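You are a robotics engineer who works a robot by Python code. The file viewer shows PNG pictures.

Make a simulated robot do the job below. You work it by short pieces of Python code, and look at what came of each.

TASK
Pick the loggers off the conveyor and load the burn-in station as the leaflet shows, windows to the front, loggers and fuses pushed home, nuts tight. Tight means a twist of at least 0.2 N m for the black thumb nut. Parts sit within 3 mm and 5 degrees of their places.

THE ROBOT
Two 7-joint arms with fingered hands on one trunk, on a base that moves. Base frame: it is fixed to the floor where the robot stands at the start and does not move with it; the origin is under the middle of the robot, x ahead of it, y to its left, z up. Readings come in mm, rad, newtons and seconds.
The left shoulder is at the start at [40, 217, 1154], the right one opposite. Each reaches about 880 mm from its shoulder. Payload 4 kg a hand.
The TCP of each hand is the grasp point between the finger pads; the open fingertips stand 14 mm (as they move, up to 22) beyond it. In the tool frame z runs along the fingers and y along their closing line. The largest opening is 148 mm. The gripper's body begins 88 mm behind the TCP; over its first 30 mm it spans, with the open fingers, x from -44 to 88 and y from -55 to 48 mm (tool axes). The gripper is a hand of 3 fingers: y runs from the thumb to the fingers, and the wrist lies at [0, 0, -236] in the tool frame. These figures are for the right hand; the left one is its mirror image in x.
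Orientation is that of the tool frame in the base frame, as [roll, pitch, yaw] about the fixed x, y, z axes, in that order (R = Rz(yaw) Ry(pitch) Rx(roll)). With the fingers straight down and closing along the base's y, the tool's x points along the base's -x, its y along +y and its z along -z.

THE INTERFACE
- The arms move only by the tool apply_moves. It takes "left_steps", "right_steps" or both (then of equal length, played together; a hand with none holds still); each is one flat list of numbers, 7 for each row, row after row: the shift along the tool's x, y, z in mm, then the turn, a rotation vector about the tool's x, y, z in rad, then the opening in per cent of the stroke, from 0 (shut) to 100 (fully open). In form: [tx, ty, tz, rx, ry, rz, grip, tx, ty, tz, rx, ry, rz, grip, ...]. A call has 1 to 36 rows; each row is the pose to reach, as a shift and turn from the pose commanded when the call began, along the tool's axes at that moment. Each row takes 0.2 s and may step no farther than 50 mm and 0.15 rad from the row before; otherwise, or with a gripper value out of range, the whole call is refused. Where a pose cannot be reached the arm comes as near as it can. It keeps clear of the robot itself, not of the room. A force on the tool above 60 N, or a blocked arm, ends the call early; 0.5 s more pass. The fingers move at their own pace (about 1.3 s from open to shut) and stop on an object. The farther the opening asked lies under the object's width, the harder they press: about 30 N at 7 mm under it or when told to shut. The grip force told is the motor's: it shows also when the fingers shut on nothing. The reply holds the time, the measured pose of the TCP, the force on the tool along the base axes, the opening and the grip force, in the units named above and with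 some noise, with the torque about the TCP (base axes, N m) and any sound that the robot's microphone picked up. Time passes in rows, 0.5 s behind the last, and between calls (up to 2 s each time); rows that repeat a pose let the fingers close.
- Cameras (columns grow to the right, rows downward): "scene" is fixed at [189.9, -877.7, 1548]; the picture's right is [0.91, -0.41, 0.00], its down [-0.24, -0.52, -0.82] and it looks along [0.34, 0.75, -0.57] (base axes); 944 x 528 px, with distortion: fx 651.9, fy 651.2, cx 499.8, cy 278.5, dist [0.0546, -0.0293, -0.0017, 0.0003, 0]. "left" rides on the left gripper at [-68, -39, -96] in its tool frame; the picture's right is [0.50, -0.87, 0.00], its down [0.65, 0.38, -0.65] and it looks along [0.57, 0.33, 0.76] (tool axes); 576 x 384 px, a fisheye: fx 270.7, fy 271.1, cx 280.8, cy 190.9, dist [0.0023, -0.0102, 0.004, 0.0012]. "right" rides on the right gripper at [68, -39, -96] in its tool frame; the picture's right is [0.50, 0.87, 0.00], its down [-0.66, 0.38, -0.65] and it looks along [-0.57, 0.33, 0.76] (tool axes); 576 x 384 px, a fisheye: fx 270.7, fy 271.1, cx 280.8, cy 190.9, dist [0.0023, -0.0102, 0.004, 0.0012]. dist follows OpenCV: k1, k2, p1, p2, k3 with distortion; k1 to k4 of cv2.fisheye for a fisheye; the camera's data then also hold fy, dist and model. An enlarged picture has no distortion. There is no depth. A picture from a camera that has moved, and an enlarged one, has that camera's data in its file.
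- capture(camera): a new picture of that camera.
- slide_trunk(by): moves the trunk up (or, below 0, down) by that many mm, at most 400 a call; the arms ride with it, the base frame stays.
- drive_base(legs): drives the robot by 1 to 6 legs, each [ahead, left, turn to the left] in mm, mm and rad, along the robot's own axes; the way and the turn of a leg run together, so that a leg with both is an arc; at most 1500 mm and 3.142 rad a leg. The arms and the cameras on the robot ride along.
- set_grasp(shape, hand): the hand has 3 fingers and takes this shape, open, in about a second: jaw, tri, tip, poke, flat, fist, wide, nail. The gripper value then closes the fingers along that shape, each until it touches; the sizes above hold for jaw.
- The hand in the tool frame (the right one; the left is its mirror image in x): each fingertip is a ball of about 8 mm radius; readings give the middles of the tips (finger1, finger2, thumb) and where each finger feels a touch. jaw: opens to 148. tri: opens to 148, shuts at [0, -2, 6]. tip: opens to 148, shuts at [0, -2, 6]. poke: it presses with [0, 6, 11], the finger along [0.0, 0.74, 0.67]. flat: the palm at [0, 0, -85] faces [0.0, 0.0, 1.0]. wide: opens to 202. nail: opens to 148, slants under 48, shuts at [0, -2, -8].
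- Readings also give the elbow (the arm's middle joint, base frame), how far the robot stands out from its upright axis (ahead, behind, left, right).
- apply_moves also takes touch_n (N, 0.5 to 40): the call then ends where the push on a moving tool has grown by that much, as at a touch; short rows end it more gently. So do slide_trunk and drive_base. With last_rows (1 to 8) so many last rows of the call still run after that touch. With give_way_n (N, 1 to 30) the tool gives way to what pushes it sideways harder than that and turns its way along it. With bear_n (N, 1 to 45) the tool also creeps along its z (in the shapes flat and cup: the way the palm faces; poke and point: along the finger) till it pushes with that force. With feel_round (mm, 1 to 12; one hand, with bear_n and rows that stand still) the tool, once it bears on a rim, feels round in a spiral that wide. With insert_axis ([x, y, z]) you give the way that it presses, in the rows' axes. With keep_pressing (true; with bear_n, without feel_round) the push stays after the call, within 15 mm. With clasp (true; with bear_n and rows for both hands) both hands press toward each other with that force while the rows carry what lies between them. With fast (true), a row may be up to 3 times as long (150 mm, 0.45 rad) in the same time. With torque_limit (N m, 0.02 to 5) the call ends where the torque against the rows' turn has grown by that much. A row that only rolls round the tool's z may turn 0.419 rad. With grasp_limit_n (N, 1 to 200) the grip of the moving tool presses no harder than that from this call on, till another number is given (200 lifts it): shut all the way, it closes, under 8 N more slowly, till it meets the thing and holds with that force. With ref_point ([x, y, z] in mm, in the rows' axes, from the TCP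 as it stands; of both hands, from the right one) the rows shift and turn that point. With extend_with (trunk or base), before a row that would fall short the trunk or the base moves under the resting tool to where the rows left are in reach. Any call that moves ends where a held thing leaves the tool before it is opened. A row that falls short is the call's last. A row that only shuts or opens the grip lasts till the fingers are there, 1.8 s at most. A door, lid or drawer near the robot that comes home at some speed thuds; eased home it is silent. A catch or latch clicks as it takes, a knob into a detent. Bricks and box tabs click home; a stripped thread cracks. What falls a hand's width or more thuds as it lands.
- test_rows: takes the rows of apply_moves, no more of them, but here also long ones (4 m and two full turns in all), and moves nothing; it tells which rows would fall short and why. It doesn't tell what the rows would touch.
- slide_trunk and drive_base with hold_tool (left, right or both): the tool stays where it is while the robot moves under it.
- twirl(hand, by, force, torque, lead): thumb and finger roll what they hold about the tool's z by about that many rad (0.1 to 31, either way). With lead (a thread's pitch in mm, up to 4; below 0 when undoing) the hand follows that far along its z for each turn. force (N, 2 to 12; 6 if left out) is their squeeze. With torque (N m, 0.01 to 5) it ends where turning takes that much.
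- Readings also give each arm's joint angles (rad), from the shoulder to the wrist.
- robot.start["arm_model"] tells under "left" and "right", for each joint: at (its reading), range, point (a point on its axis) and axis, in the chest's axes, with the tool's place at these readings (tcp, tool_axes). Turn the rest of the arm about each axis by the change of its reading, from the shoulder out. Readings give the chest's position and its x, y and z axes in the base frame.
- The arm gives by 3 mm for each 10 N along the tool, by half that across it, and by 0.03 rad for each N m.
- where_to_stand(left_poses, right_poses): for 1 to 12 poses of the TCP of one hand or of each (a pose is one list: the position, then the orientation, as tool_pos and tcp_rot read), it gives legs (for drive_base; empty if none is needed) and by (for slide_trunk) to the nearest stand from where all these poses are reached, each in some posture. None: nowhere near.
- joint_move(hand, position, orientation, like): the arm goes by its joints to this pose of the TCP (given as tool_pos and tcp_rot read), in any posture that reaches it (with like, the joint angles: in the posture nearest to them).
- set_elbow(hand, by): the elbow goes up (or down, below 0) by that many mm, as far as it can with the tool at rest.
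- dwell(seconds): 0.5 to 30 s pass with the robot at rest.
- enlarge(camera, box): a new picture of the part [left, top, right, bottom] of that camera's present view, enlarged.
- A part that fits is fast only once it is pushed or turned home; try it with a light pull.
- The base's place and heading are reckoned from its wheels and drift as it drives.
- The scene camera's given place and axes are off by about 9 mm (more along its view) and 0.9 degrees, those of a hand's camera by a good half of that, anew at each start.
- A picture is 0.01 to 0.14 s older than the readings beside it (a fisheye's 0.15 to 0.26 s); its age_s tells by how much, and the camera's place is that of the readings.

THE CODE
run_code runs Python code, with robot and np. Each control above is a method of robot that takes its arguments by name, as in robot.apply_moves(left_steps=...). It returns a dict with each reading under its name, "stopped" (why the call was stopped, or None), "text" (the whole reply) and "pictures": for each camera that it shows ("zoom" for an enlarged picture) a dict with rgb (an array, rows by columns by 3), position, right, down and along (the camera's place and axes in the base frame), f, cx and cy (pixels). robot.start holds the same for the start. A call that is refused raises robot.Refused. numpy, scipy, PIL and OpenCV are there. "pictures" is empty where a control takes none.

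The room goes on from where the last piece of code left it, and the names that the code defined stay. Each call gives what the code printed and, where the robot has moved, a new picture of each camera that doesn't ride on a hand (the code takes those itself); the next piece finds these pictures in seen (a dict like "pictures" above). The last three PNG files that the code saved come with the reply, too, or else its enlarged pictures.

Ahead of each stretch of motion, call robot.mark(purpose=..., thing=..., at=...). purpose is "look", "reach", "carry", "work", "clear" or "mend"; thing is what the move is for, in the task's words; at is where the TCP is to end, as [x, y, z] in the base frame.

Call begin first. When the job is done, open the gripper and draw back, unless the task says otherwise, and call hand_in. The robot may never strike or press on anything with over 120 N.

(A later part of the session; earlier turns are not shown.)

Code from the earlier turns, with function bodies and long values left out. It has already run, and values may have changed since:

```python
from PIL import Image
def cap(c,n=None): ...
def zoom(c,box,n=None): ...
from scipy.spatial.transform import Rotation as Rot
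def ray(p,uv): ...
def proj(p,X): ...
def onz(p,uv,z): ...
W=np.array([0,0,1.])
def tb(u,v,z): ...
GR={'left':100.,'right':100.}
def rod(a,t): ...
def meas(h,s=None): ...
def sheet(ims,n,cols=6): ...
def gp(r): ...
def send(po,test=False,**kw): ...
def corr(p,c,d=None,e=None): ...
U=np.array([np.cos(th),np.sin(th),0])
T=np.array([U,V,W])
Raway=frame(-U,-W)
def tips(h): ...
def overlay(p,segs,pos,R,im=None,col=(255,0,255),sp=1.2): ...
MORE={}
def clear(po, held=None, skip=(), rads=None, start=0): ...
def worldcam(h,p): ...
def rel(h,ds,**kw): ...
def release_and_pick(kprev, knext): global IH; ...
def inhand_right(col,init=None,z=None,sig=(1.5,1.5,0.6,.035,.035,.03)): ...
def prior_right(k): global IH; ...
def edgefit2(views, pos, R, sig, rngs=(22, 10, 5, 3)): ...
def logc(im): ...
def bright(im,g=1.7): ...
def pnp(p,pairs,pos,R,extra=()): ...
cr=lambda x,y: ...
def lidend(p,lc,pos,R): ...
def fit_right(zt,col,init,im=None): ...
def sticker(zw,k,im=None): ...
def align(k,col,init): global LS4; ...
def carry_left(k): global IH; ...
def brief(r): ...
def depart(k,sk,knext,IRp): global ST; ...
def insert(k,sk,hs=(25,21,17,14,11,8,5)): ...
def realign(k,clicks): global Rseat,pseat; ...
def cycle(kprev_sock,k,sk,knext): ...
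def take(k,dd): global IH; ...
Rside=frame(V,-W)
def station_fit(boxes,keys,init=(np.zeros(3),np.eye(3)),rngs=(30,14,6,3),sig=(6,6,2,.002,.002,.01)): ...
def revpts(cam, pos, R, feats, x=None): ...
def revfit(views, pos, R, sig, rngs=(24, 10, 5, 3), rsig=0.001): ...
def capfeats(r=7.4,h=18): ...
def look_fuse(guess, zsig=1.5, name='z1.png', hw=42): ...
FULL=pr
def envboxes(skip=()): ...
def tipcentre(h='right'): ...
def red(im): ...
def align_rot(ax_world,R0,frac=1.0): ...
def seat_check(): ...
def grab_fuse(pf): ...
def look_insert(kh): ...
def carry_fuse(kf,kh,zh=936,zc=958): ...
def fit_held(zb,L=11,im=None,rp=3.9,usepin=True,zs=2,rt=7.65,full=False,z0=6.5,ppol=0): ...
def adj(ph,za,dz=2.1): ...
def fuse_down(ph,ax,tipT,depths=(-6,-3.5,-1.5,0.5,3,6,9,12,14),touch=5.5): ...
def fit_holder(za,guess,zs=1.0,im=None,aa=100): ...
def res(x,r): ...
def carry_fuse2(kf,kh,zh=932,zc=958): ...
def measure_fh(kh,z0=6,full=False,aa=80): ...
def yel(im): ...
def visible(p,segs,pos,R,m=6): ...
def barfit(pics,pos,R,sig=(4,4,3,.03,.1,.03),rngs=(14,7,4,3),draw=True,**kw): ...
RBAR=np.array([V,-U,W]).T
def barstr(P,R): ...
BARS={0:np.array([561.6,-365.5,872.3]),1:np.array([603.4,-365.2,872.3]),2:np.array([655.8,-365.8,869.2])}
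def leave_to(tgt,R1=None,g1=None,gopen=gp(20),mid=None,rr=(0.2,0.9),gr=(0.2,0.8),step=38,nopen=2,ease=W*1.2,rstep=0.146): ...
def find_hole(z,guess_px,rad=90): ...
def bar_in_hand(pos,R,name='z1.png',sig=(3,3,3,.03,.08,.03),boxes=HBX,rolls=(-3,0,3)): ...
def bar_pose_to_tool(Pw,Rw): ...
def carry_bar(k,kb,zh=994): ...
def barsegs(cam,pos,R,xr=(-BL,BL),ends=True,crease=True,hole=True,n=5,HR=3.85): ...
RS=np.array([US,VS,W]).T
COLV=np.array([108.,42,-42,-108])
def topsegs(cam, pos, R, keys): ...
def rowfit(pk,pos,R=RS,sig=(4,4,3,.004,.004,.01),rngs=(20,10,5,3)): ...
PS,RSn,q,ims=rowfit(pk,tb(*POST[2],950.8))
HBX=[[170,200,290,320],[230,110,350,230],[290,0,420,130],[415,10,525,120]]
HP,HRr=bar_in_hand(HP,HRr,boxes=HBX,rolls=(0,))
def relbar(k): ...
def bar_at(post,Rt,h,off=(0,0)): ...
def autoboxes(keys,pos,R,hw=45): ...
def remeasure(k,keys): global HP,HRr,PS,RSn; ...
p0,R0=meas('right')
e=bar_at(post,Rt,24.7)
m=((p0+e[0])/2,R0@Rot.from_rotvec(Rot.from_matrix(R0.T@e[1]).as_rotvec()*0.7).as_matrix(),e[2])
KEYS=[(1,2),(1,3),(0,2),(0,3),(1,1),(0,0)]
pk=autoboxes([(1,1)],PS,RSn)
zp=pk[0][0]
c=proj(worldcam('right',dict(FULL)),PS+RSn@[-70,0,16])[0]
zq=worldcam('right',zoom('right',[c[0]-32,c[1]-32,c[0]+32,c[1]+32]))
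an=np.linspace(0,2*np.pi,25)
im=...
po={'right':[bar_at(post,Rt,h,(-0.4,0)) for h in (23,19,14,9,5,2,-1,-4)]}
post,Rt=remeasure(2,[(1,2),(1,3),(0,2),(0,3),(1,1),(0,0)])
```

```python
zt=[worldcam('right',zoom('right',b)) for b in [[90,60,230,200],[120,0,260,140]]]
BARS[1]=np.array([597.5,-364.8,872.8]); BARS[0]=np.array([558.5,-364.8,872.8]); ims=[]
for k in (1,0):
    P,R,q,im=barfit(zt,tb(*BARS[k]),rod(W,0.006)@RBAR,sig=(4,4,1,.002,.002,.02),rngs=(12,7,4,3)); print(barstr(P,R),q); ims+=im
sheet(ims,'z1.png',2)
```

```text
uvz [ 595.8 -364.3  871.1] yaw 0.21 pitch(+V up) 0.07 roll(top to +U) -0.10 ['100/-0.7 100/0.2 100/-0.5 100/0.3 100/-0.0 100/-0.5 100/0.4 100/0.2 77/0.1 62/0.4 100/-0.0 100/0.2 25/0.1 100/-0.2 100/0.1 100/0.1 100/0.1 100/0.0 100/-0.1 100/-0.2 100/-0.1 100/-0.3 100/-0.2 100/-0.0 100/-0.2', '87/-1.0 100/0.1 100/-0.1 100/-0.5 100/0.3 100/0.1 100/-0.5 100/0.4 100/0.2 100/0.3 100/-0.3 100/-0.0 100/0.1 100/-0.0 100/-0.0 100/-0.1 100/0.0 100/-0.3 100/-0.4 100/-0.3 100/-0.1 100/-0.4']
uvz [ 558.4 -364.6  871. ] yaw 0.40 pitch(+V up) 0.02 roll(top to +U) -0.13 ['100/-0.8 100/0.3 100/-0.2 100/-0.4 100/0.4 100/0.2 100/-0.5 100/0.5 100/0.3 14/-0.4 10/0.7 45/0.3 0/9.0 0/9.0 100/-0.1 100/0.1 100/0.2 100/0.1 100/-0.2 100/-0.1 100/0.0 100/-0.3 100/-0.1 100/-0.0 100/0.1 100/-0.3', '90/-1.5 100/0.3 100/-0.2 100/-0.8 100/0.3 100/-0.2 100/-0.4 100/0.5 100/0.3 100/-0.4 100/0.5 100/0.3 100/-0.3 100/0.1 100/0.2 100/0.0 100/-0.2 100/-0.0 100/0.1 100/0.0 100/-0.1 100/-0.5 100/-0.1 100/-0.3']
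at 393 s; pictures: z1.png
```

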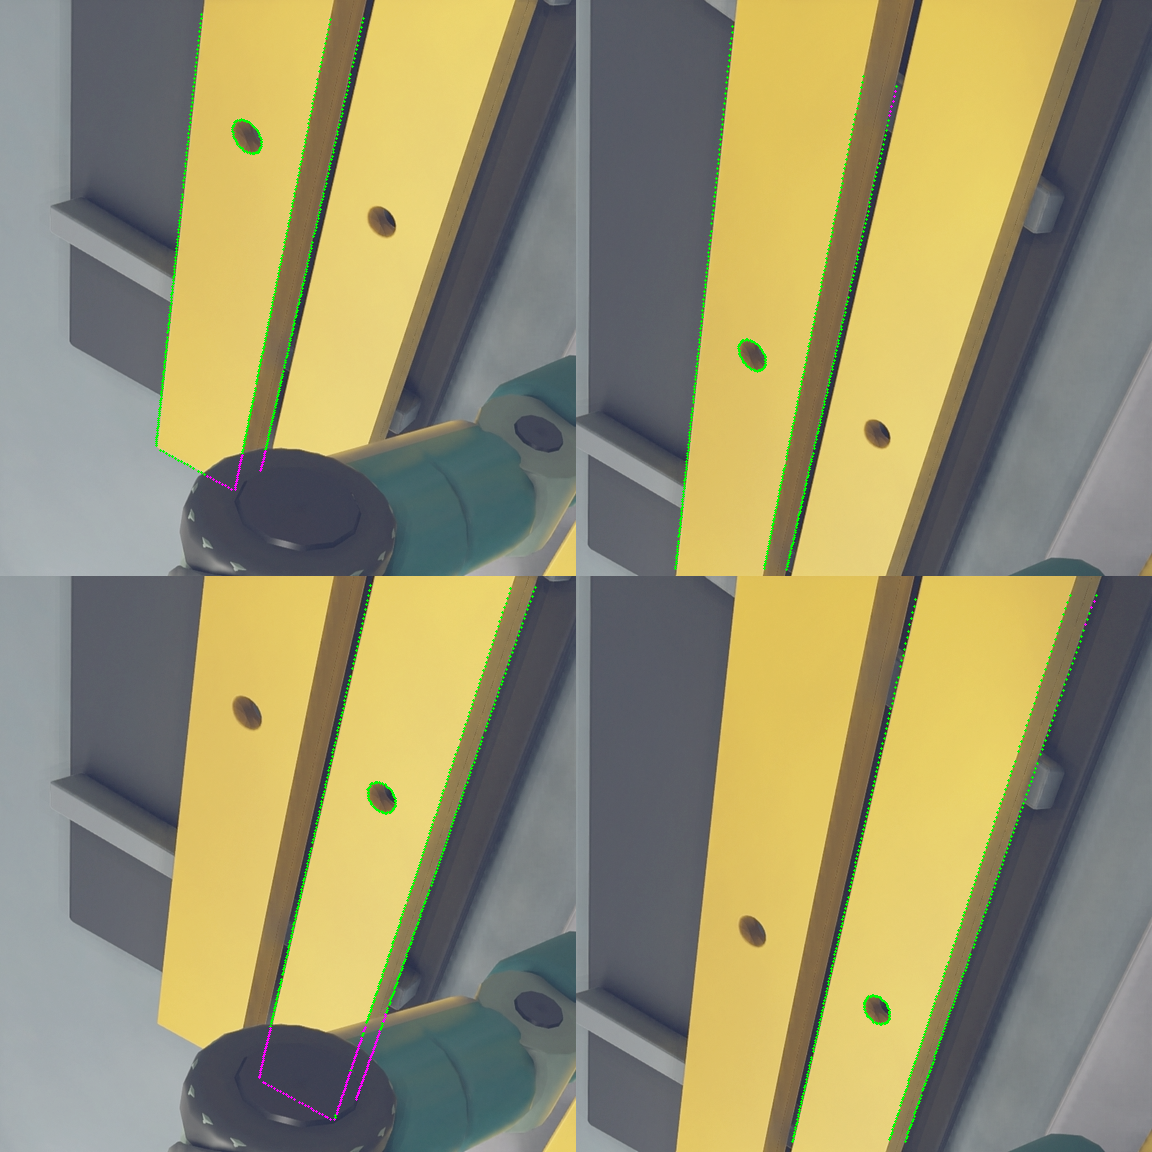

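```python
MORE['sb2']=(PS+W*1.5,(14.5,125,6.5)); MORE['bar1']=(tb(595.8,-364.3,865.5),(14.5,125,6.7)); MORE['bar0']=(tb(558.4,-364.6,865.5),(14.5,125,6.7))
RA=rod(W,np.radians(0.3))@Raway
p0,R0=meas('right'); tgt=tb(597.3,-362.7,894)
mid=[p0+W*24-U*2,p0+W*42+U*22,tb(530,-386,985),tb(585,-367,945),tgt+W*18,tgt]
po=leave_to(tgt,R1=RA,g1=gp(36),gopen=gp(42),mid=mid,step=40,rr=(0.1,0.9),gr=(0.5,0.9),ease=-U*2.2); cl=clear(po,start=3); t=send(po,test=True); print(t)
assert cl>3 and t.startswith('every')
robot.mark(purpose='reach',thing='yellow bar',at=[float(x) for x in tb(609,-362.7,871)])
r=send(po); tips('right'); pr=cap('right','r.png')
def tray_bar(k,name='z1.png',boxes=[[170,190,300,320],[230,90,350,210],[285,0,415,130],[415,10,525,120]],rng=(40,20,10,5,3)):
    zz=[worldcam('right',zoom('right',b)) for b in boxes]; g=tb(*BARS[k]); c=find_hole(zz[1],proj(zz[1],g)[0],110)
    if c is not None: g=onz(zz[1],c,g[2]); rng=(14,8,4,3)
    P,R,q,im=barfit(zz,g,rod(W,0.005)@RBAR,sig=(4,4,3,.005,.01,.02),rngs=rng); print(k,barstr(P,R),q); sheet(im,name,2); BARS[k]=T@P; return P,R,zz
BARS[1]=np.array([595.8,-364.3,872]); BARS[0]=np.array([558.4,-364.6,872])
P1,R1,zz=tray_bar(1)
zc=corr(zoom('scene',[490,300,700,420],'z2.png'),'scene')
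```

```text
[(452, -403, 952), (452, -403, 952), (454, -403, 965), (472, -403, 989), (506, -394, 989), (538, -383, 977), (567, -373, 958), (590, -365, 932), (597, -363, 906), (597, -363, 894)]
clearance [(1.4, 'r:sb2', 3), (7.9, 'r:bar1', 9), (9.0, 'r:bar0', 9), (9.2, 'r:L22', 3), (11.0, 'r:L21', 3)] rows 10
every row is in reach
Traceback (most recent call last):
  File "code159", line 6, in <module>
    assert cl>3 and t.startswith('every')
           ^^^^^^^^^^^^^^^^^^^^^^^^^^^^^^
AssertionError
at 393 s; pictures: scene
```

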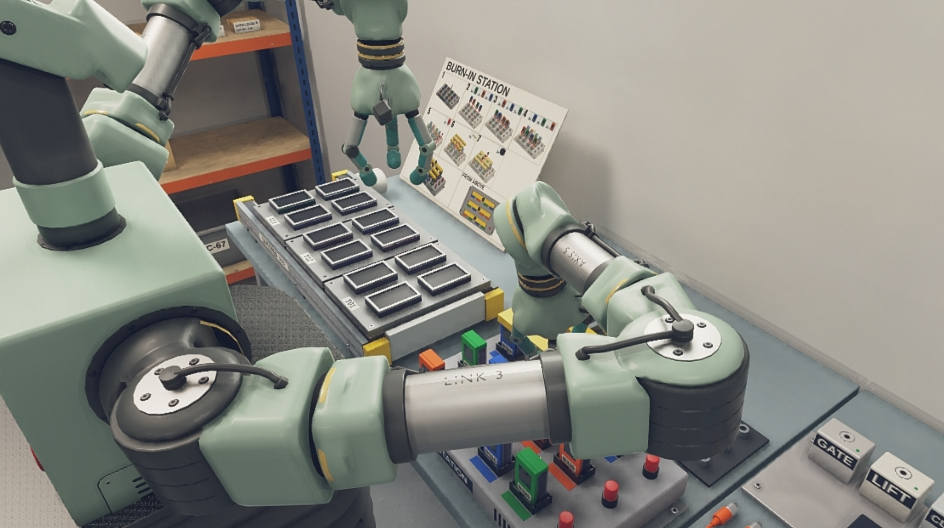

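```python
mid=[p0+W*36-U*3,p0+W*50+U*22,tb(530,-386,990),tb(585,-367,945),tgt+W*18,tgt]
po=leave_to(tgt,R1=RA,g1=gp(36),gopen=gp(42),mid=mid,step=38,rr=(0.1,0.9),gr=(0.5,0.9),ease=-U*2.2); cl=clear(po,start=3); t=send(po,test=True); print(t)
def tray_bar(k,name='z1.png',boxes=[[170,190,300,320],[230,90,350,210],[285,0,415,130],[415,10,525,120]],rng=(40,20,10,5,3)):
    zz=[worldcam('right',zoom('right',b)) for b in boxes]; g=tb(*BARS[k]); c=find_hole(zz[1],proj(zz[1],g)[0],110)
    if c is not None: g=onz(zz[1],c,g[2]); rng=(14,8,4,3)
    P,R,q,im=barfit(zz,g,rod(W,0.005)@RBAR,sig=(4,4,3,.005,.01,.02),rngs=rng); print(k,barstr(P,R),q); sheet(im,name,2); BARS[k]=T@P; return P,R,zz
assert cl>3 and t.startswith('every')
robot.mark(purpose='reach',thing='yellow bar',at=[float(x) for x in tb(609,-362.7,871)])
r=send(po); tips('right'); pr=cap('right','r.png')
BARS[1]=np.array([595.8,-364.3,872]); BARS[0]=np.array([558.4,-364.6,872])
P1,R1,zz=tray_bar(1)
zc=corr(zoom('scene',[490,300,700,420],'z2.png'),'scene')
```

```text
[(452, -403, 952), (452, -403, 952), (452, -403, 964), (458, -403, 989), (489, -399, 999), (520, -389, 991), (548, -380, 975), (573, -371, 954), (592, -365, 927), (597, -363, 904), (597, -363, 894)]
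clearance [(5.0, 'r:sb2', 3), (7.9, 'r:bar1', 10), (9.0, 'r:bar0', 10), (14.2, 'r:L22', 3), (15.9, 'r:L21', 3)] rows 11
every row is in reach
t=395.4 stopped=None
 L [ 384.4 -108.9 1140.6] F=[ 0.3  0.5 -0.4] open=54.7 gf=0.0 margin=0.46
 R [ 598.5 -362.8  893.5] F=[-0.1 -0.3 -0.6] open=55.0 gf=0.0 margin=0.68
right tips [[31.2, 18.2, 6.3], [-30.9, 18.2, 6.1], [-0.4, -36.2, 6.0]] {'right_touch': [[4.9, 6.9, 0.7], [-6.2, 7.4, 1.2], [0.0, -23.7, 3.8]]}
1 uvz [ 597.7 -364.   869.9] yaw 0.30 pitch(+V up) 0.19 roll(top to +U) 0.38 ['100/0.5 100/0.3 100/-0.0 100/0.5 100/0.1 100/0.3 100/0.1 100/-0.4', '100/-0.2 100/-0.2 100/0.0 100/0.8 100/-0.4 100/0.3 100/0.5 100/0.0 100/0.4 100/0.1 100/0.7 100/0.4 100/0.5 100/0.3 100/0.4 100/0.8 100/0.5', '100/0.3 100/-0.0 100/0.1 100/0.1 100/-0.2 100/0.3', '100/0.7 100/0.3 100/0.3 100/0.4 100/-0.1 100/-0.1']
at 395 s; pictures: scene, r.png, z1.png, z2.png
```

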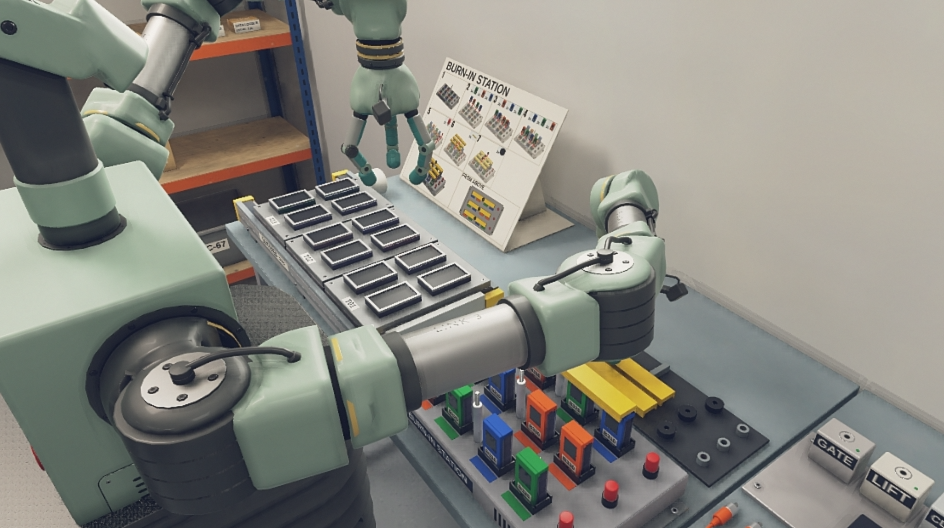

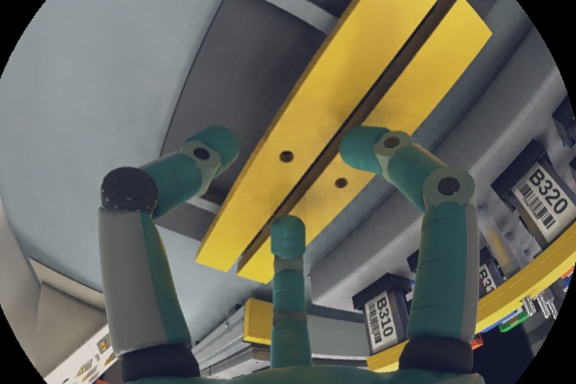

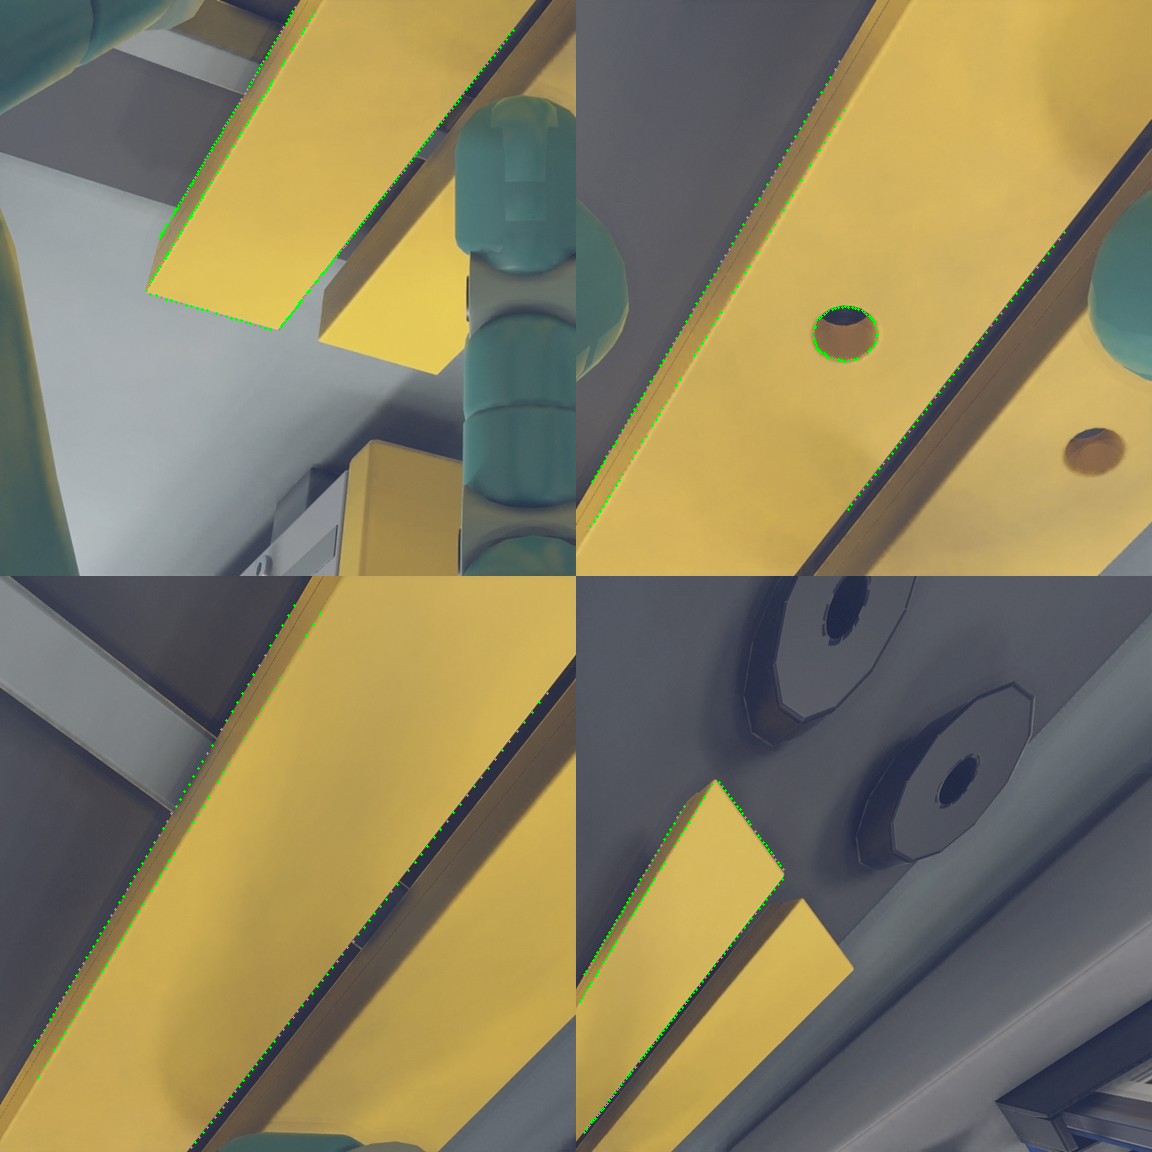

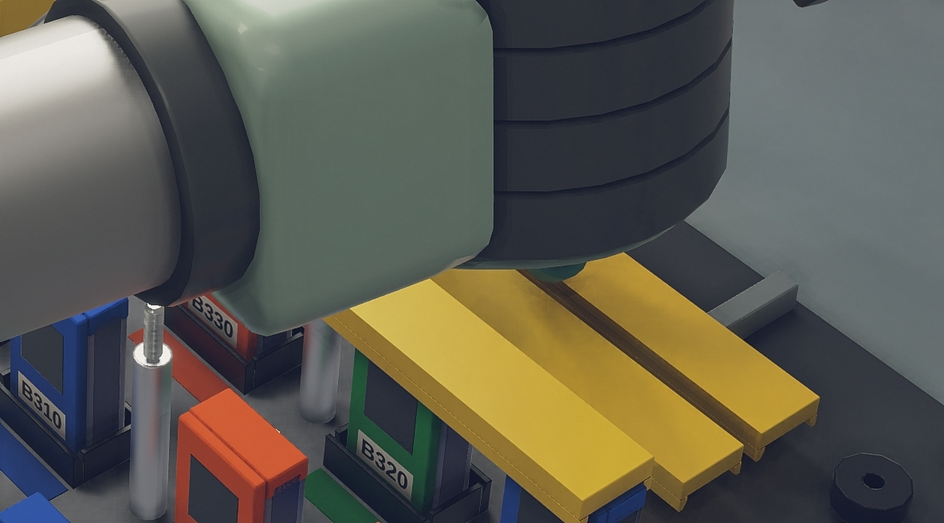

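```python
g=GR['right']; robot.mark(purpose='work',thing='yellow bar',at=[float(x) for x in tb(617,-362.4,881)])
r=rel('right',[(tb(0.9,0.3,-d),g) for d in (5,9,12,15)],touch_n=2)
if r['stopped']:
    r=rel('right',[(tb(a,0,-d),g) for a,d in ((0.5,1.2),(6,1.6),(13,1.8),(19,2.0))]); tips('right')
    BARS[1]=BARS[1]+[17,0,0]; P1,R1,zz=tray_bar(1)
```

```text
t=396.6 stopped=stopped in row 4 (right hand): the force on the tool changed by as much as was asked; the commanded pose now lies on the row's line, as far along as the tool got
 L [ 384.7 -108.8 1140.3] F=[0.  0.2 0.1] open=54.7 gf=0.0 margin=0.46
 R [ 598.7 -361.5  885.8] F=[ 0.5 -0.4  2.5] open=55.4 gf=0.0 margin=0.68
t=398.0 stopped=None
 L [ 383.8 -108.5 1140.5] F=[ 0.5  1.2 -0.4] open=54.7 gf=0.2 margin=0.46
 R [ 617.6 -363.2  886. ] F=[-1.5  1.6  3.4] open=56.6 gf=0.0 margin=0.62
right tips [[31.2, 18.2, 6.3], [-32.4, 18.4, 5.8], [-0.4, -36.2, 6.0]] {'right_touch': [[31.2, 17.2, 14.6], [-31.3, 17.4, 15.7], None]}
1 uvz [ 619.4 -365.1  871.2] yaw -0.28 pitch(+V up) 0.54 roll(top to +U) 0.36 ['0/9.0 0/9.0 0/9.0 0/9.0 0/9.0 4/-0.1 0/9.0 33/0.5', '0/9.0 0/9.0 0/9.0 0/9.0 0/9.0 0/9.0 0/9.0 50/0.1 83/-0.5 83/-0.6 16/2.3 0/9.0 0/9.0 0/9.0 0/9.0 0/9.0 0/9.0 0/9.0', '0/9.0 0/9.0 0/9.0 0/9.0 0/9.0 0/9.0', '0/9.0 0/9.0 0/9.0 0/9.0 0/9.0 41/0.1']
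at 398 s; pictures: scene, z1.png
```

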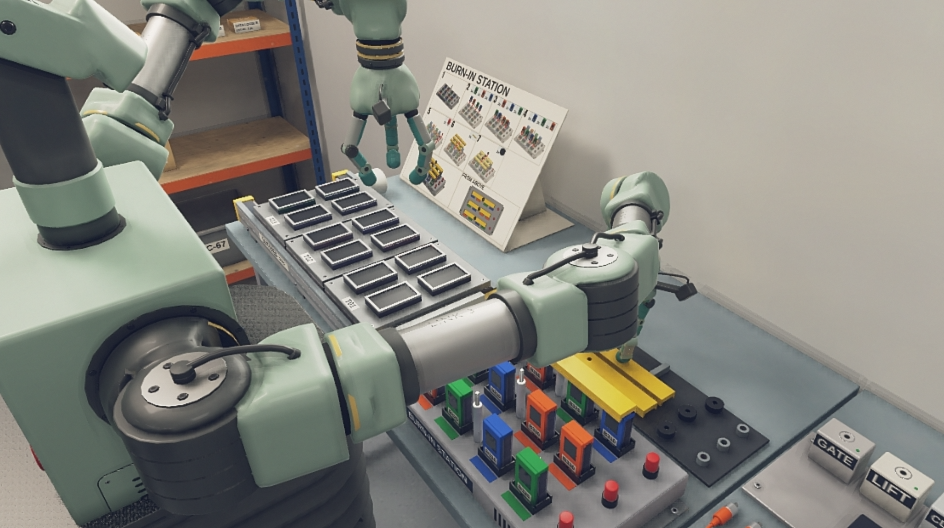

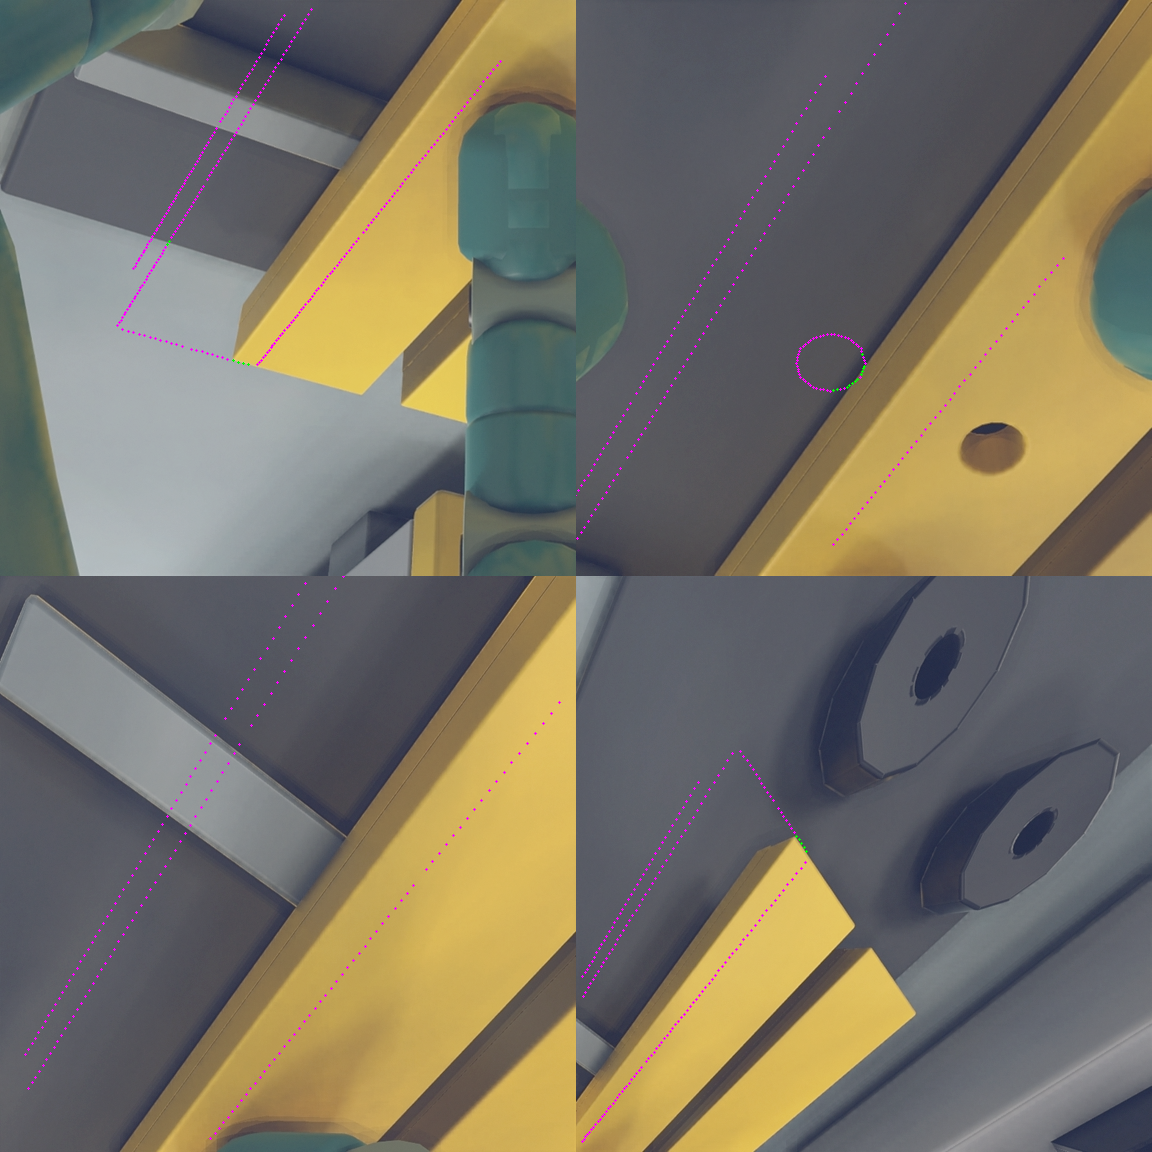

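```python
BARS[1]=np.array([598.,-364,870.5]); zq=worldcam('right',zoom('right',[230,90,350,210])); BARS[1]=T@onz(zq,(417,448),870.5)
P1,R1,zz=tray_bar(1,boxes=[[200,200,320,320],[260,130,380,250],[320,20,450,150],[415,10,525,120]])
P0_,R0_,q,im=barfit(zz,tb(560,-364.3,BARS[1][2]),rod(W,0.005)@RBAR,sig=(4,4,1,.003,.003,.02),rngs=(20,10,5,3),crease=False); print(barstr(P0_,R0_))
zc=zoom('scene',[590,320,680,400],'z2.png'); zf_=zoom('right',[255,195,325,265],'z3.png')
```

```text
1 uvz [ 596.4 -364.3  872. ] yaw 0.19 pitch(+V up) 0.08 roll(top to +U) 0.98 ['0/9.0 100/0.1 100/0.1 66/0.0 100/0.0 100/0.1 100/0.4 100/-0.6', '85/0.8 100/-0.1 100/-0.0 2/1.4 100/0.8 100/-0.3 100/-0.4 100/0.4 100/0.0 100/0.5 100/-0.4 100/0.6 100/0.4 100/0.2 100/0.2 100/-0.0 100/0.5 100/0.2', '100/0.5 100/0.2 100/0.2 71/0.6 86/0.2 100/0.5', '100/1.5 100/0.1 100/0.3 100/1.5 100/-0.0 100/0.3 100/-0.1 100/-0.4']
uvz [ 558.8 -364.6  872. ] yaw 0.33 pitch(+V up) 0.10 roll(top to +U) 0.24
at 398 s; pictures: z1.png, z2.png, z3.png
```

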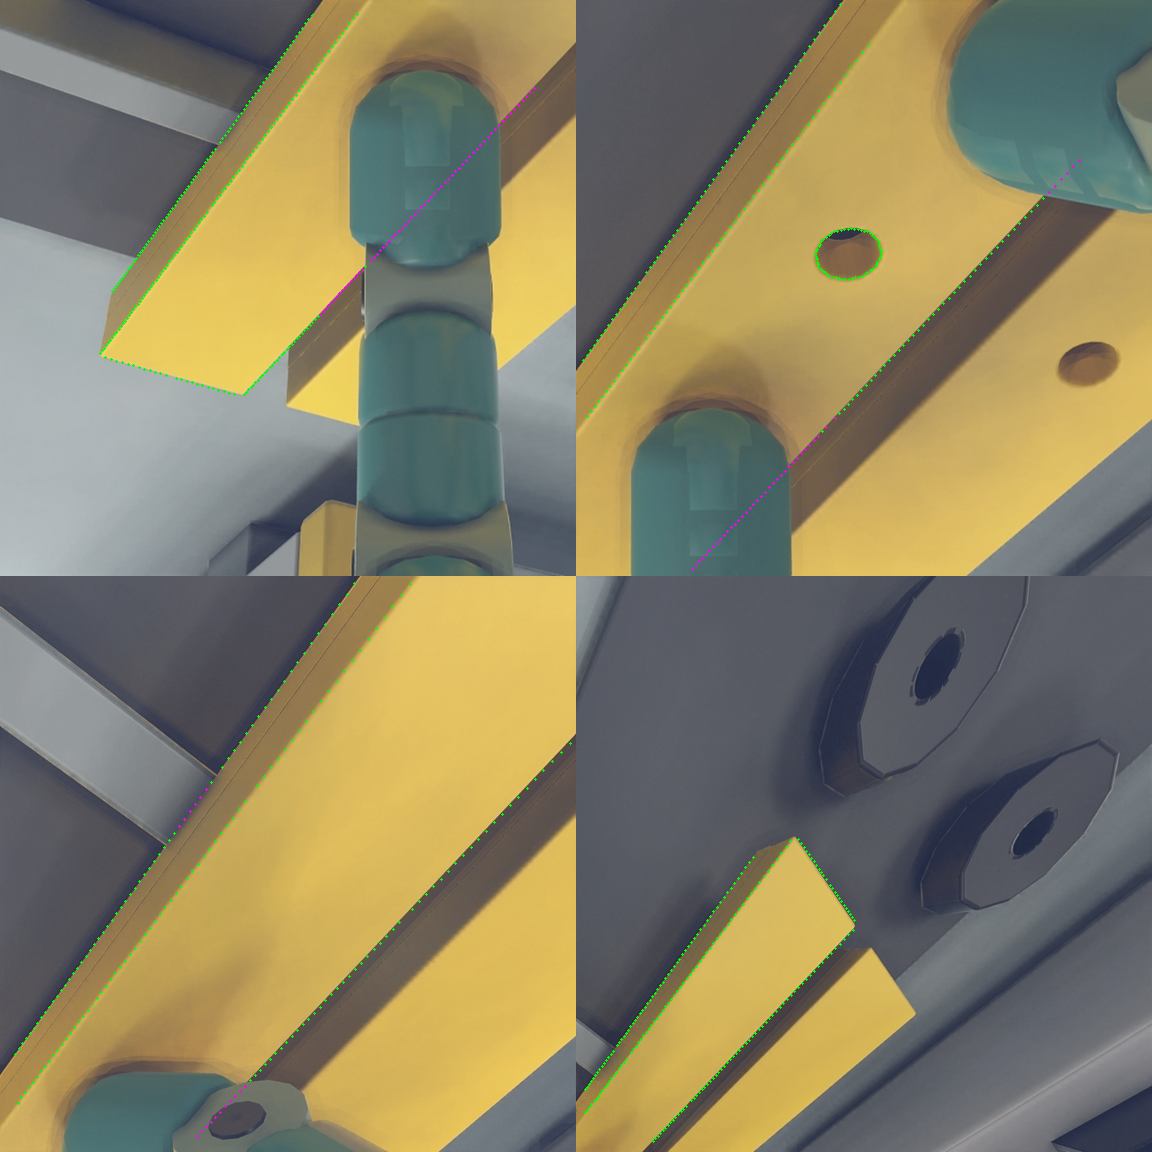

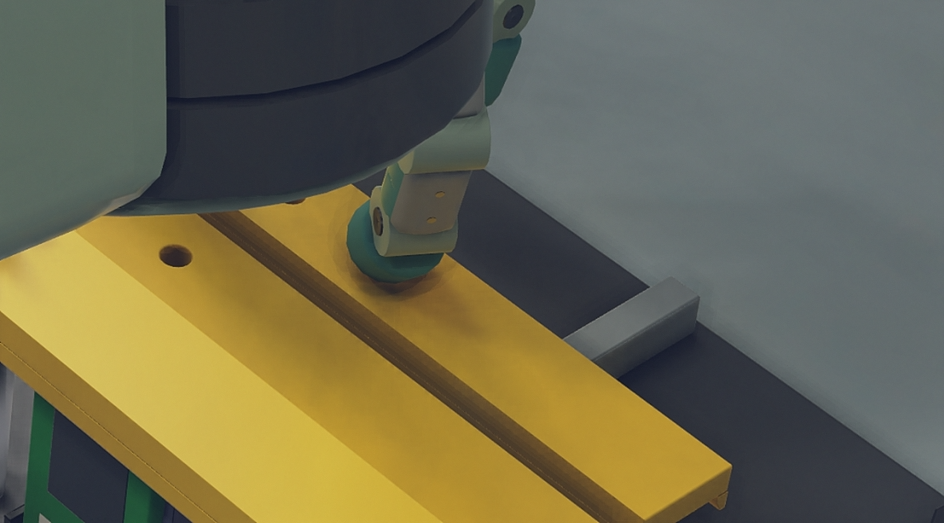

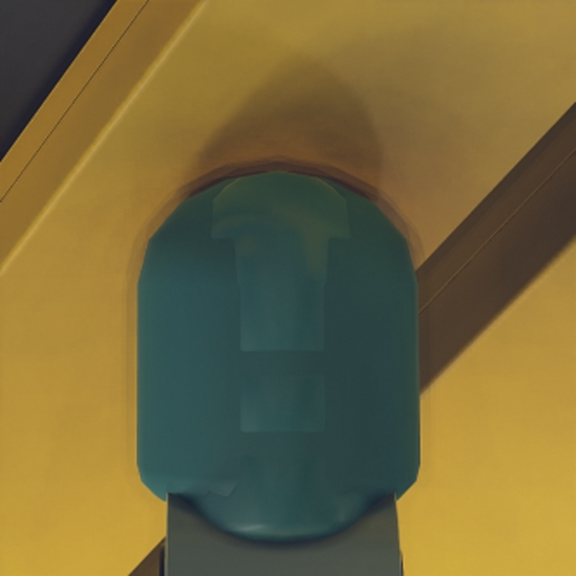

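```python
RB=rod(W,np.radians(0.3))@rod(W,np.radians(30))@Rside
p0,R0=meas('right'); tgt=tb(616.1,-365.2,893.5); g=gp(36)
rv=Rot.from_matrix(R0.T@RB).as_rotvec(); print(rv)
po={'right':[(p0+W*6,R0,g)]+[(p0+W*7.5+(tgt-p0-W*7.5)*f,R0@Rot.from_rotvec(rv*f).as_matrix(),g) for f in np.array([.09,.22,.36,.5,.64,.78,.91,1])]}
cl=clear(po,start=1); t=send(po,test=True); print(t); assert t.startswith('every')
robot.mark(purpose='mend',thing='yellow bar',at=[float(x) for x in tgt-W*8])
r=send(po); tips('right'); pr=cap('right','r.png')
def bar_boxes(P,R,hw=60,xs=(105,0,-55,-120)):
    full=worldcam('right',dict(FULL)); c=R.T@(full['position']-P); s=-np.sign(c[0]); out=[]
    for x in xs:
        q=np.clip(proj(full,P+R@[s*x,0,0])[0],[hw,hw],[576-hw,384-hw]); out.append([q[0]-hw,q[1]-hw,q[0]+hw,q[1]+hw])
    return out
P1,R1,zz=tray_bar(1,boxes=bar_boxes(P1,R1)); zc=zoom('scene',[590,320,680,400],'z2.png')
```

```text
[ 0.   -0.    1.04]
clearance [(6.6, 'r:bar1', 1), (8.9, 'r:bar0', 8), (30.6, 'r:table', 1), (48.8, 'r:station', 8), (70.2, 'r:sb2', 8)] rows 9
every row is in reach
t=400.8 stopped=None
 L [ 383.9 -108.7 1140.5] F=[ 0.5  1.  -0.5] open=54.7 gf=0.1 margin=0.46
 R [ 615.3 -365.6  892.5] F=[-0.1 -0.7  0. ] open=54.5 gf=0.0 margin=0.64
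right tips [[30.7, 18.1, 7.5], [-30.8, 17.3, 5.5], [-0.4, -36.2, 6.0]] {'right_touch': [[31.2, 17.2, 14.6], [-31.3, 17.4, 15.7], None]}
1 uvz [ 596.8 -361.9  871.5] yaw 0.29 pitch(+V up) 0.11 roll(top to +U) -0.16 ['100/-0.1 100/0.3 100/0.8 100/-0.2 100/-0.1 100/-0.0', '62/-0.3 100/-0.2 86/0.3 100/0.0 100/0.5 100/1.0 100/1.3 100/0.8 100/0.4 100/0.7 100/0.8 100/0.7 100/1.2 100/0.7 100/0.5 100/0.5', '100/-0.2 97/-0.5 100/-0.2 100/0.0', '100/0.0 100/0.1']
at 401 s; pictures: scene, r.png, z1.png, z2.png
```

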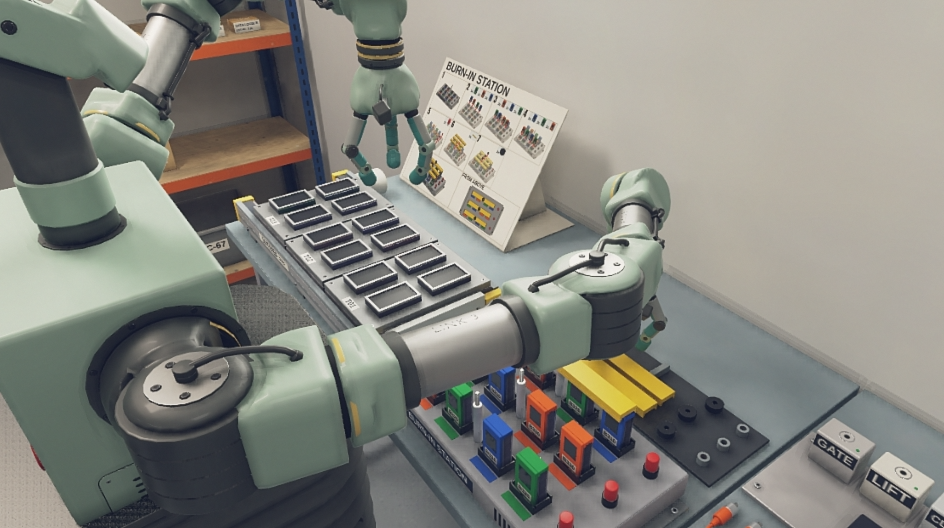

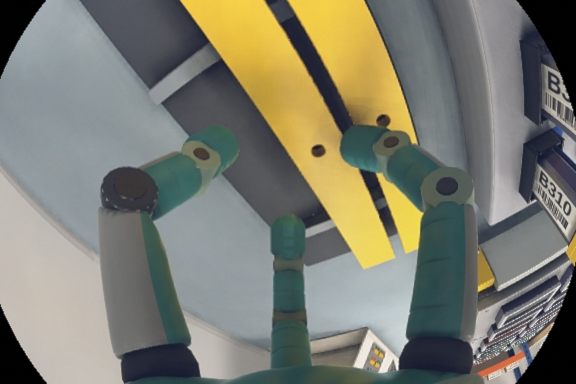

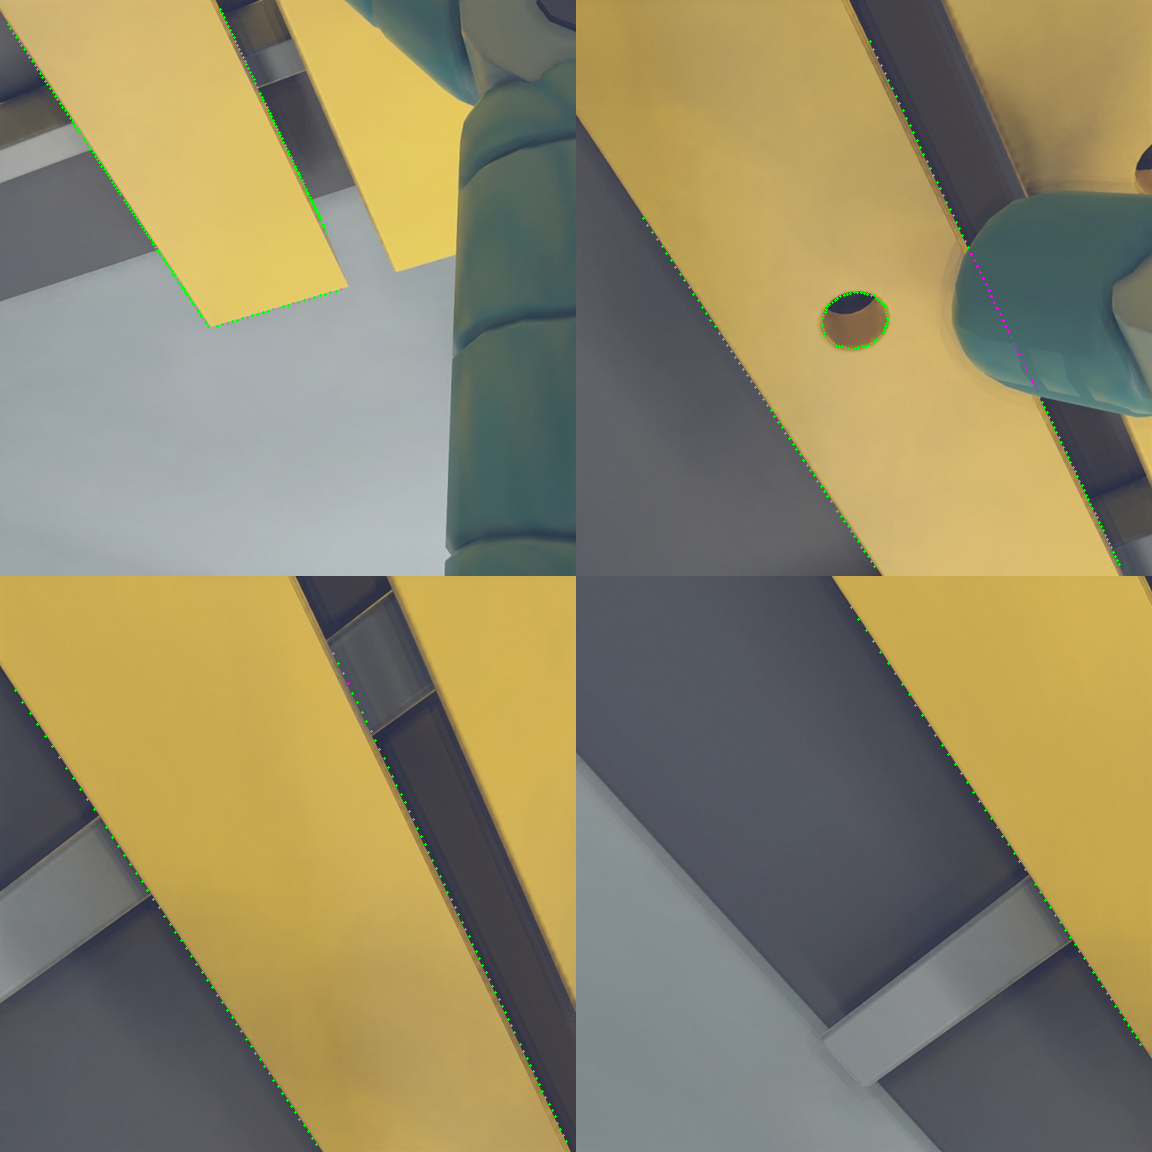

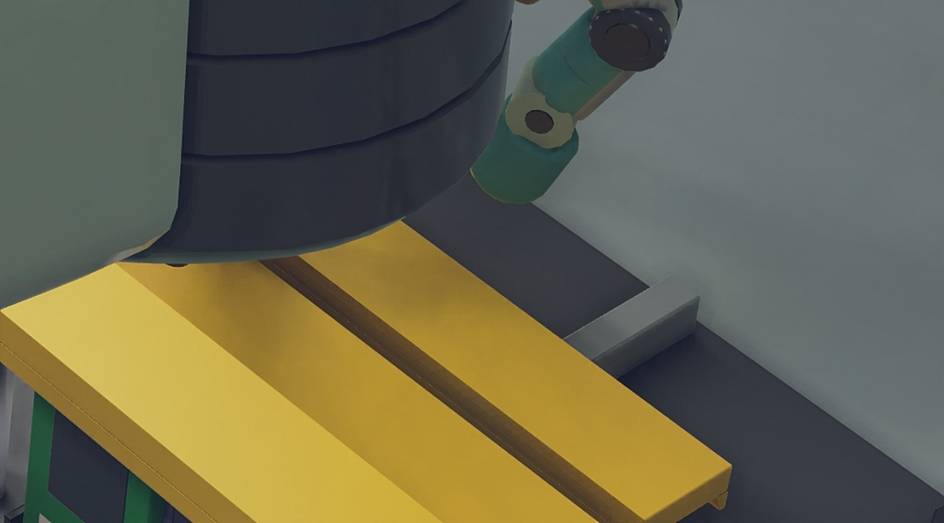

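```python
g=GR['right']
r=rel('right',[(tb(0.5,2.3,-d),g) for d in (4,8,11,14,17)],touch_n=5); tips('right')
za=zoom('right',[290,100,400,210])
r=rel('right',[(tb(a,0,-d),g) for a,d in ((0,2),(2.5,2.5),(5,2.5),(7,2.5),(7,2.5))]); tips('right')
zb=zoom('right',[290,100,400,210]); sheet([bright(za['rgb'],1.4),bright(zb['rgb'],1.4)],'z2.png',2)
P1,R1,zz=tray_bar(1,boxes=bar_boxes(P1,R1)[:3])
```

```text
t=402.6 stopped=stopped in row 5 (right hand): the force on the tool changed by as much as was asked; the commanded pose now lies on the row's line, as far along as the tool got
 L [ 383.7 -108.6 1140.5] F=[-0.4  0.4  0.1] open=54.7 gf=0.1 margin=0.46
 R [ 614.7 -361.5  881. ] F=[ 0.  -0.3 -0.1] open=55.7 gf=0.1 margin=0.63
right tips [[31.5, 17.6, 5.8], [-30.8, 17.3, 5.5], [-0.4, -36.2, 6.0]] {'right_touch': [[31.2, 17.2, 14.6], [-31.3, 17.4, 15.7], None]}
t=403.7 stopped=None
 L [ 384.  -108.6 1140.5] F=[ 0.4 -1.4 -0.2] open=54.7 gf=0.0 margin=0.46
 R [ 623.4 -363.3  877.7] F=[-0.3  0.4  0.4] open=55.5 gf=0.1 margin=0.60
right tips [[31.5, 17.6, 5.8], [-30.8, 17.3, 5.5], [-0.4, -36.2, 6.0]] {'right_touch': [[25.2, 15.6, 7.8], None, None]}
1 uvz [ 606.7 -362.5  869.6] yaw -0.01 pitch(+V up) 0.10 roll(top to +U) -0.44 ['100/0.2 100/0.4 100/0.1 100/-0.1 100/-0.2 100/0.0', '75/-0.5 100/-0.3 100/0.2 100/0.5 100/0.8 100/1.6 100/0.6 100/0.5 100/0.6 100/1.0 100/1.0 100/1.2 100/1.2 100/0.5 100/0.5', '100/-0.4 100/-0.3 100/0.0']
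at 404 s; pictures: scene, z2.png, z1.png
```

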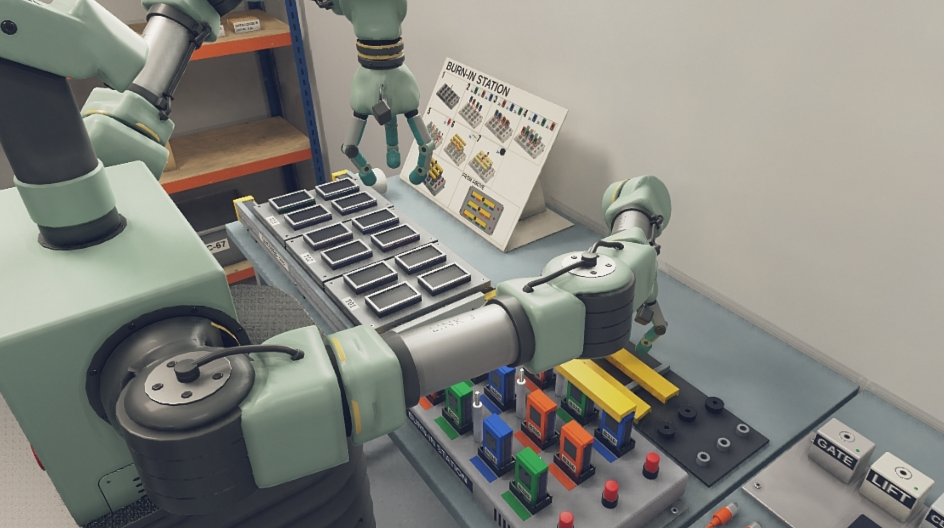

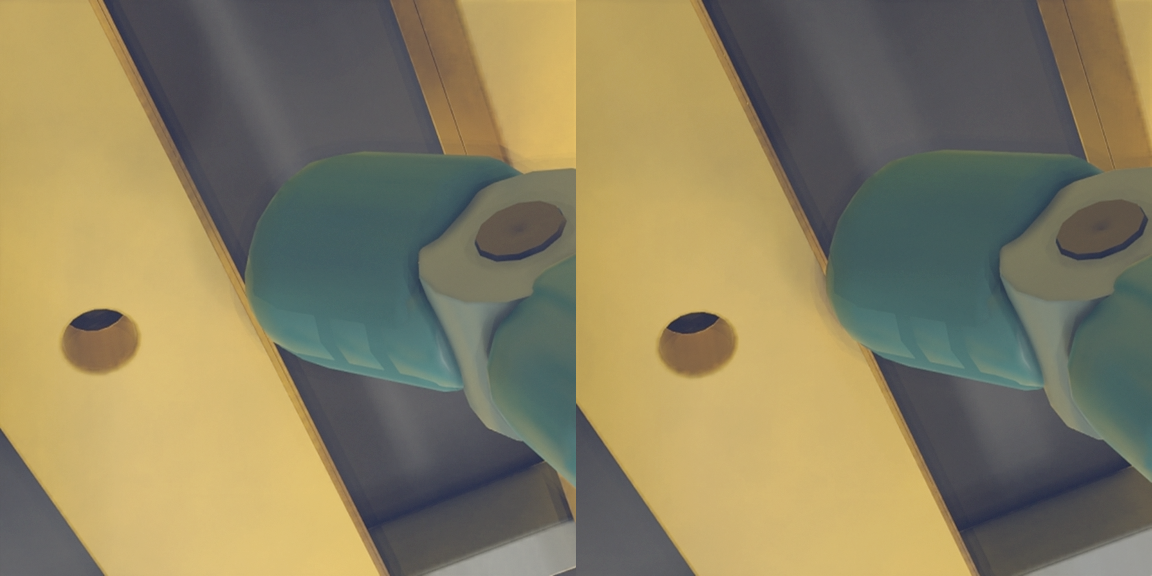

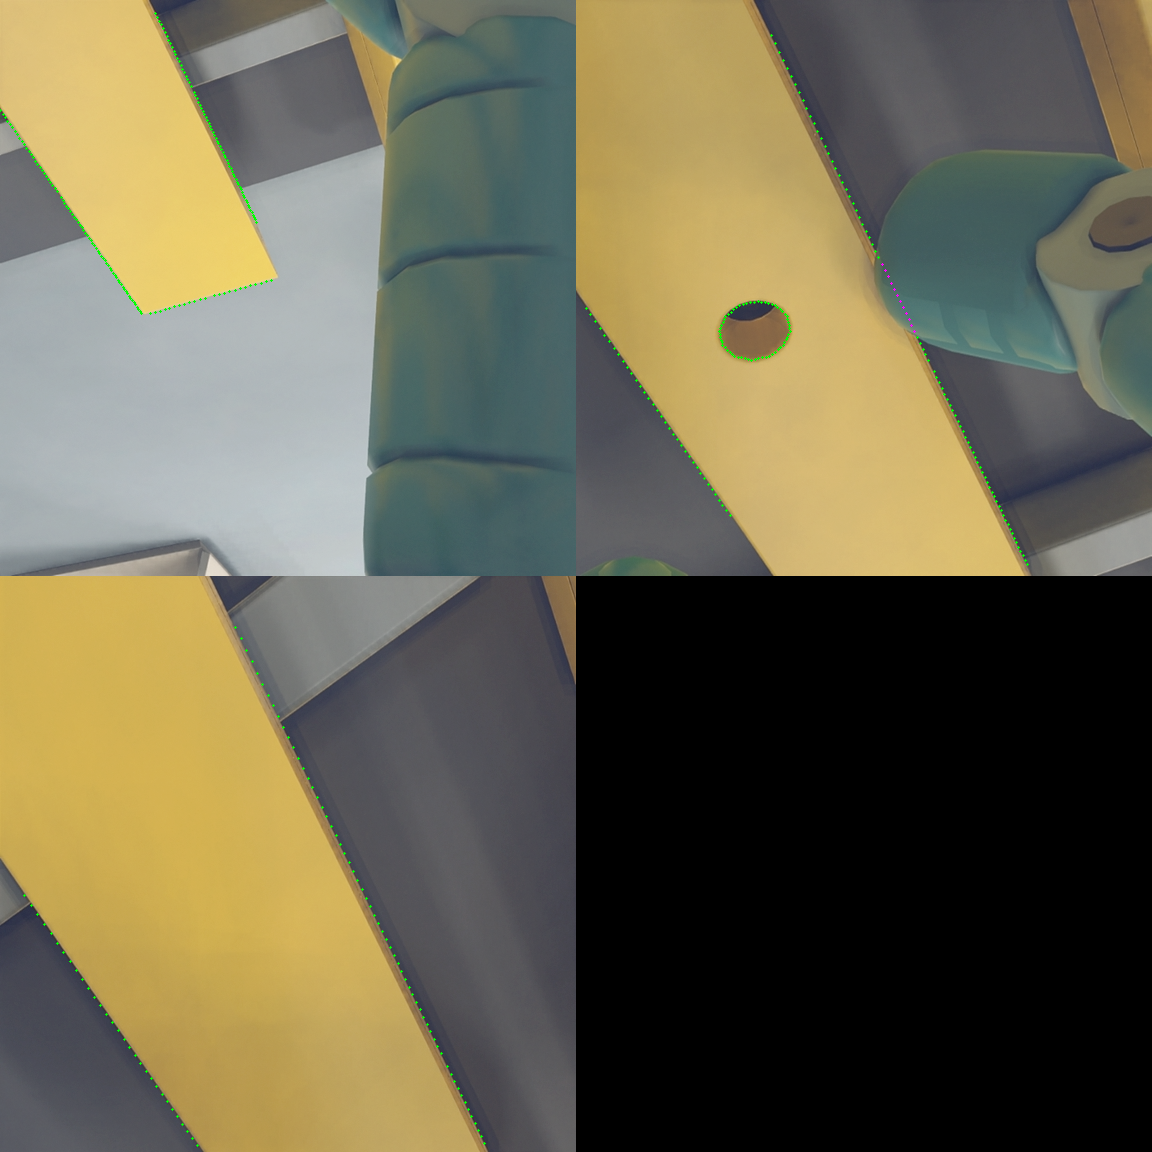

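```python
pr=cap('right','r.png'); zc=corr(zoom('scene',[590,330,700,430],'z2.png'),'scene')
zz0=[worldcam('right',zoom('right',b)) for b in [[340,0,460,120],[370,60,490,180]]]; sheet([bright(z['rgb'],1.4) for z in zz0],'z1.png',2)
```

```text
at 404 s; pictures: r.png, z2.png, z1.png
```

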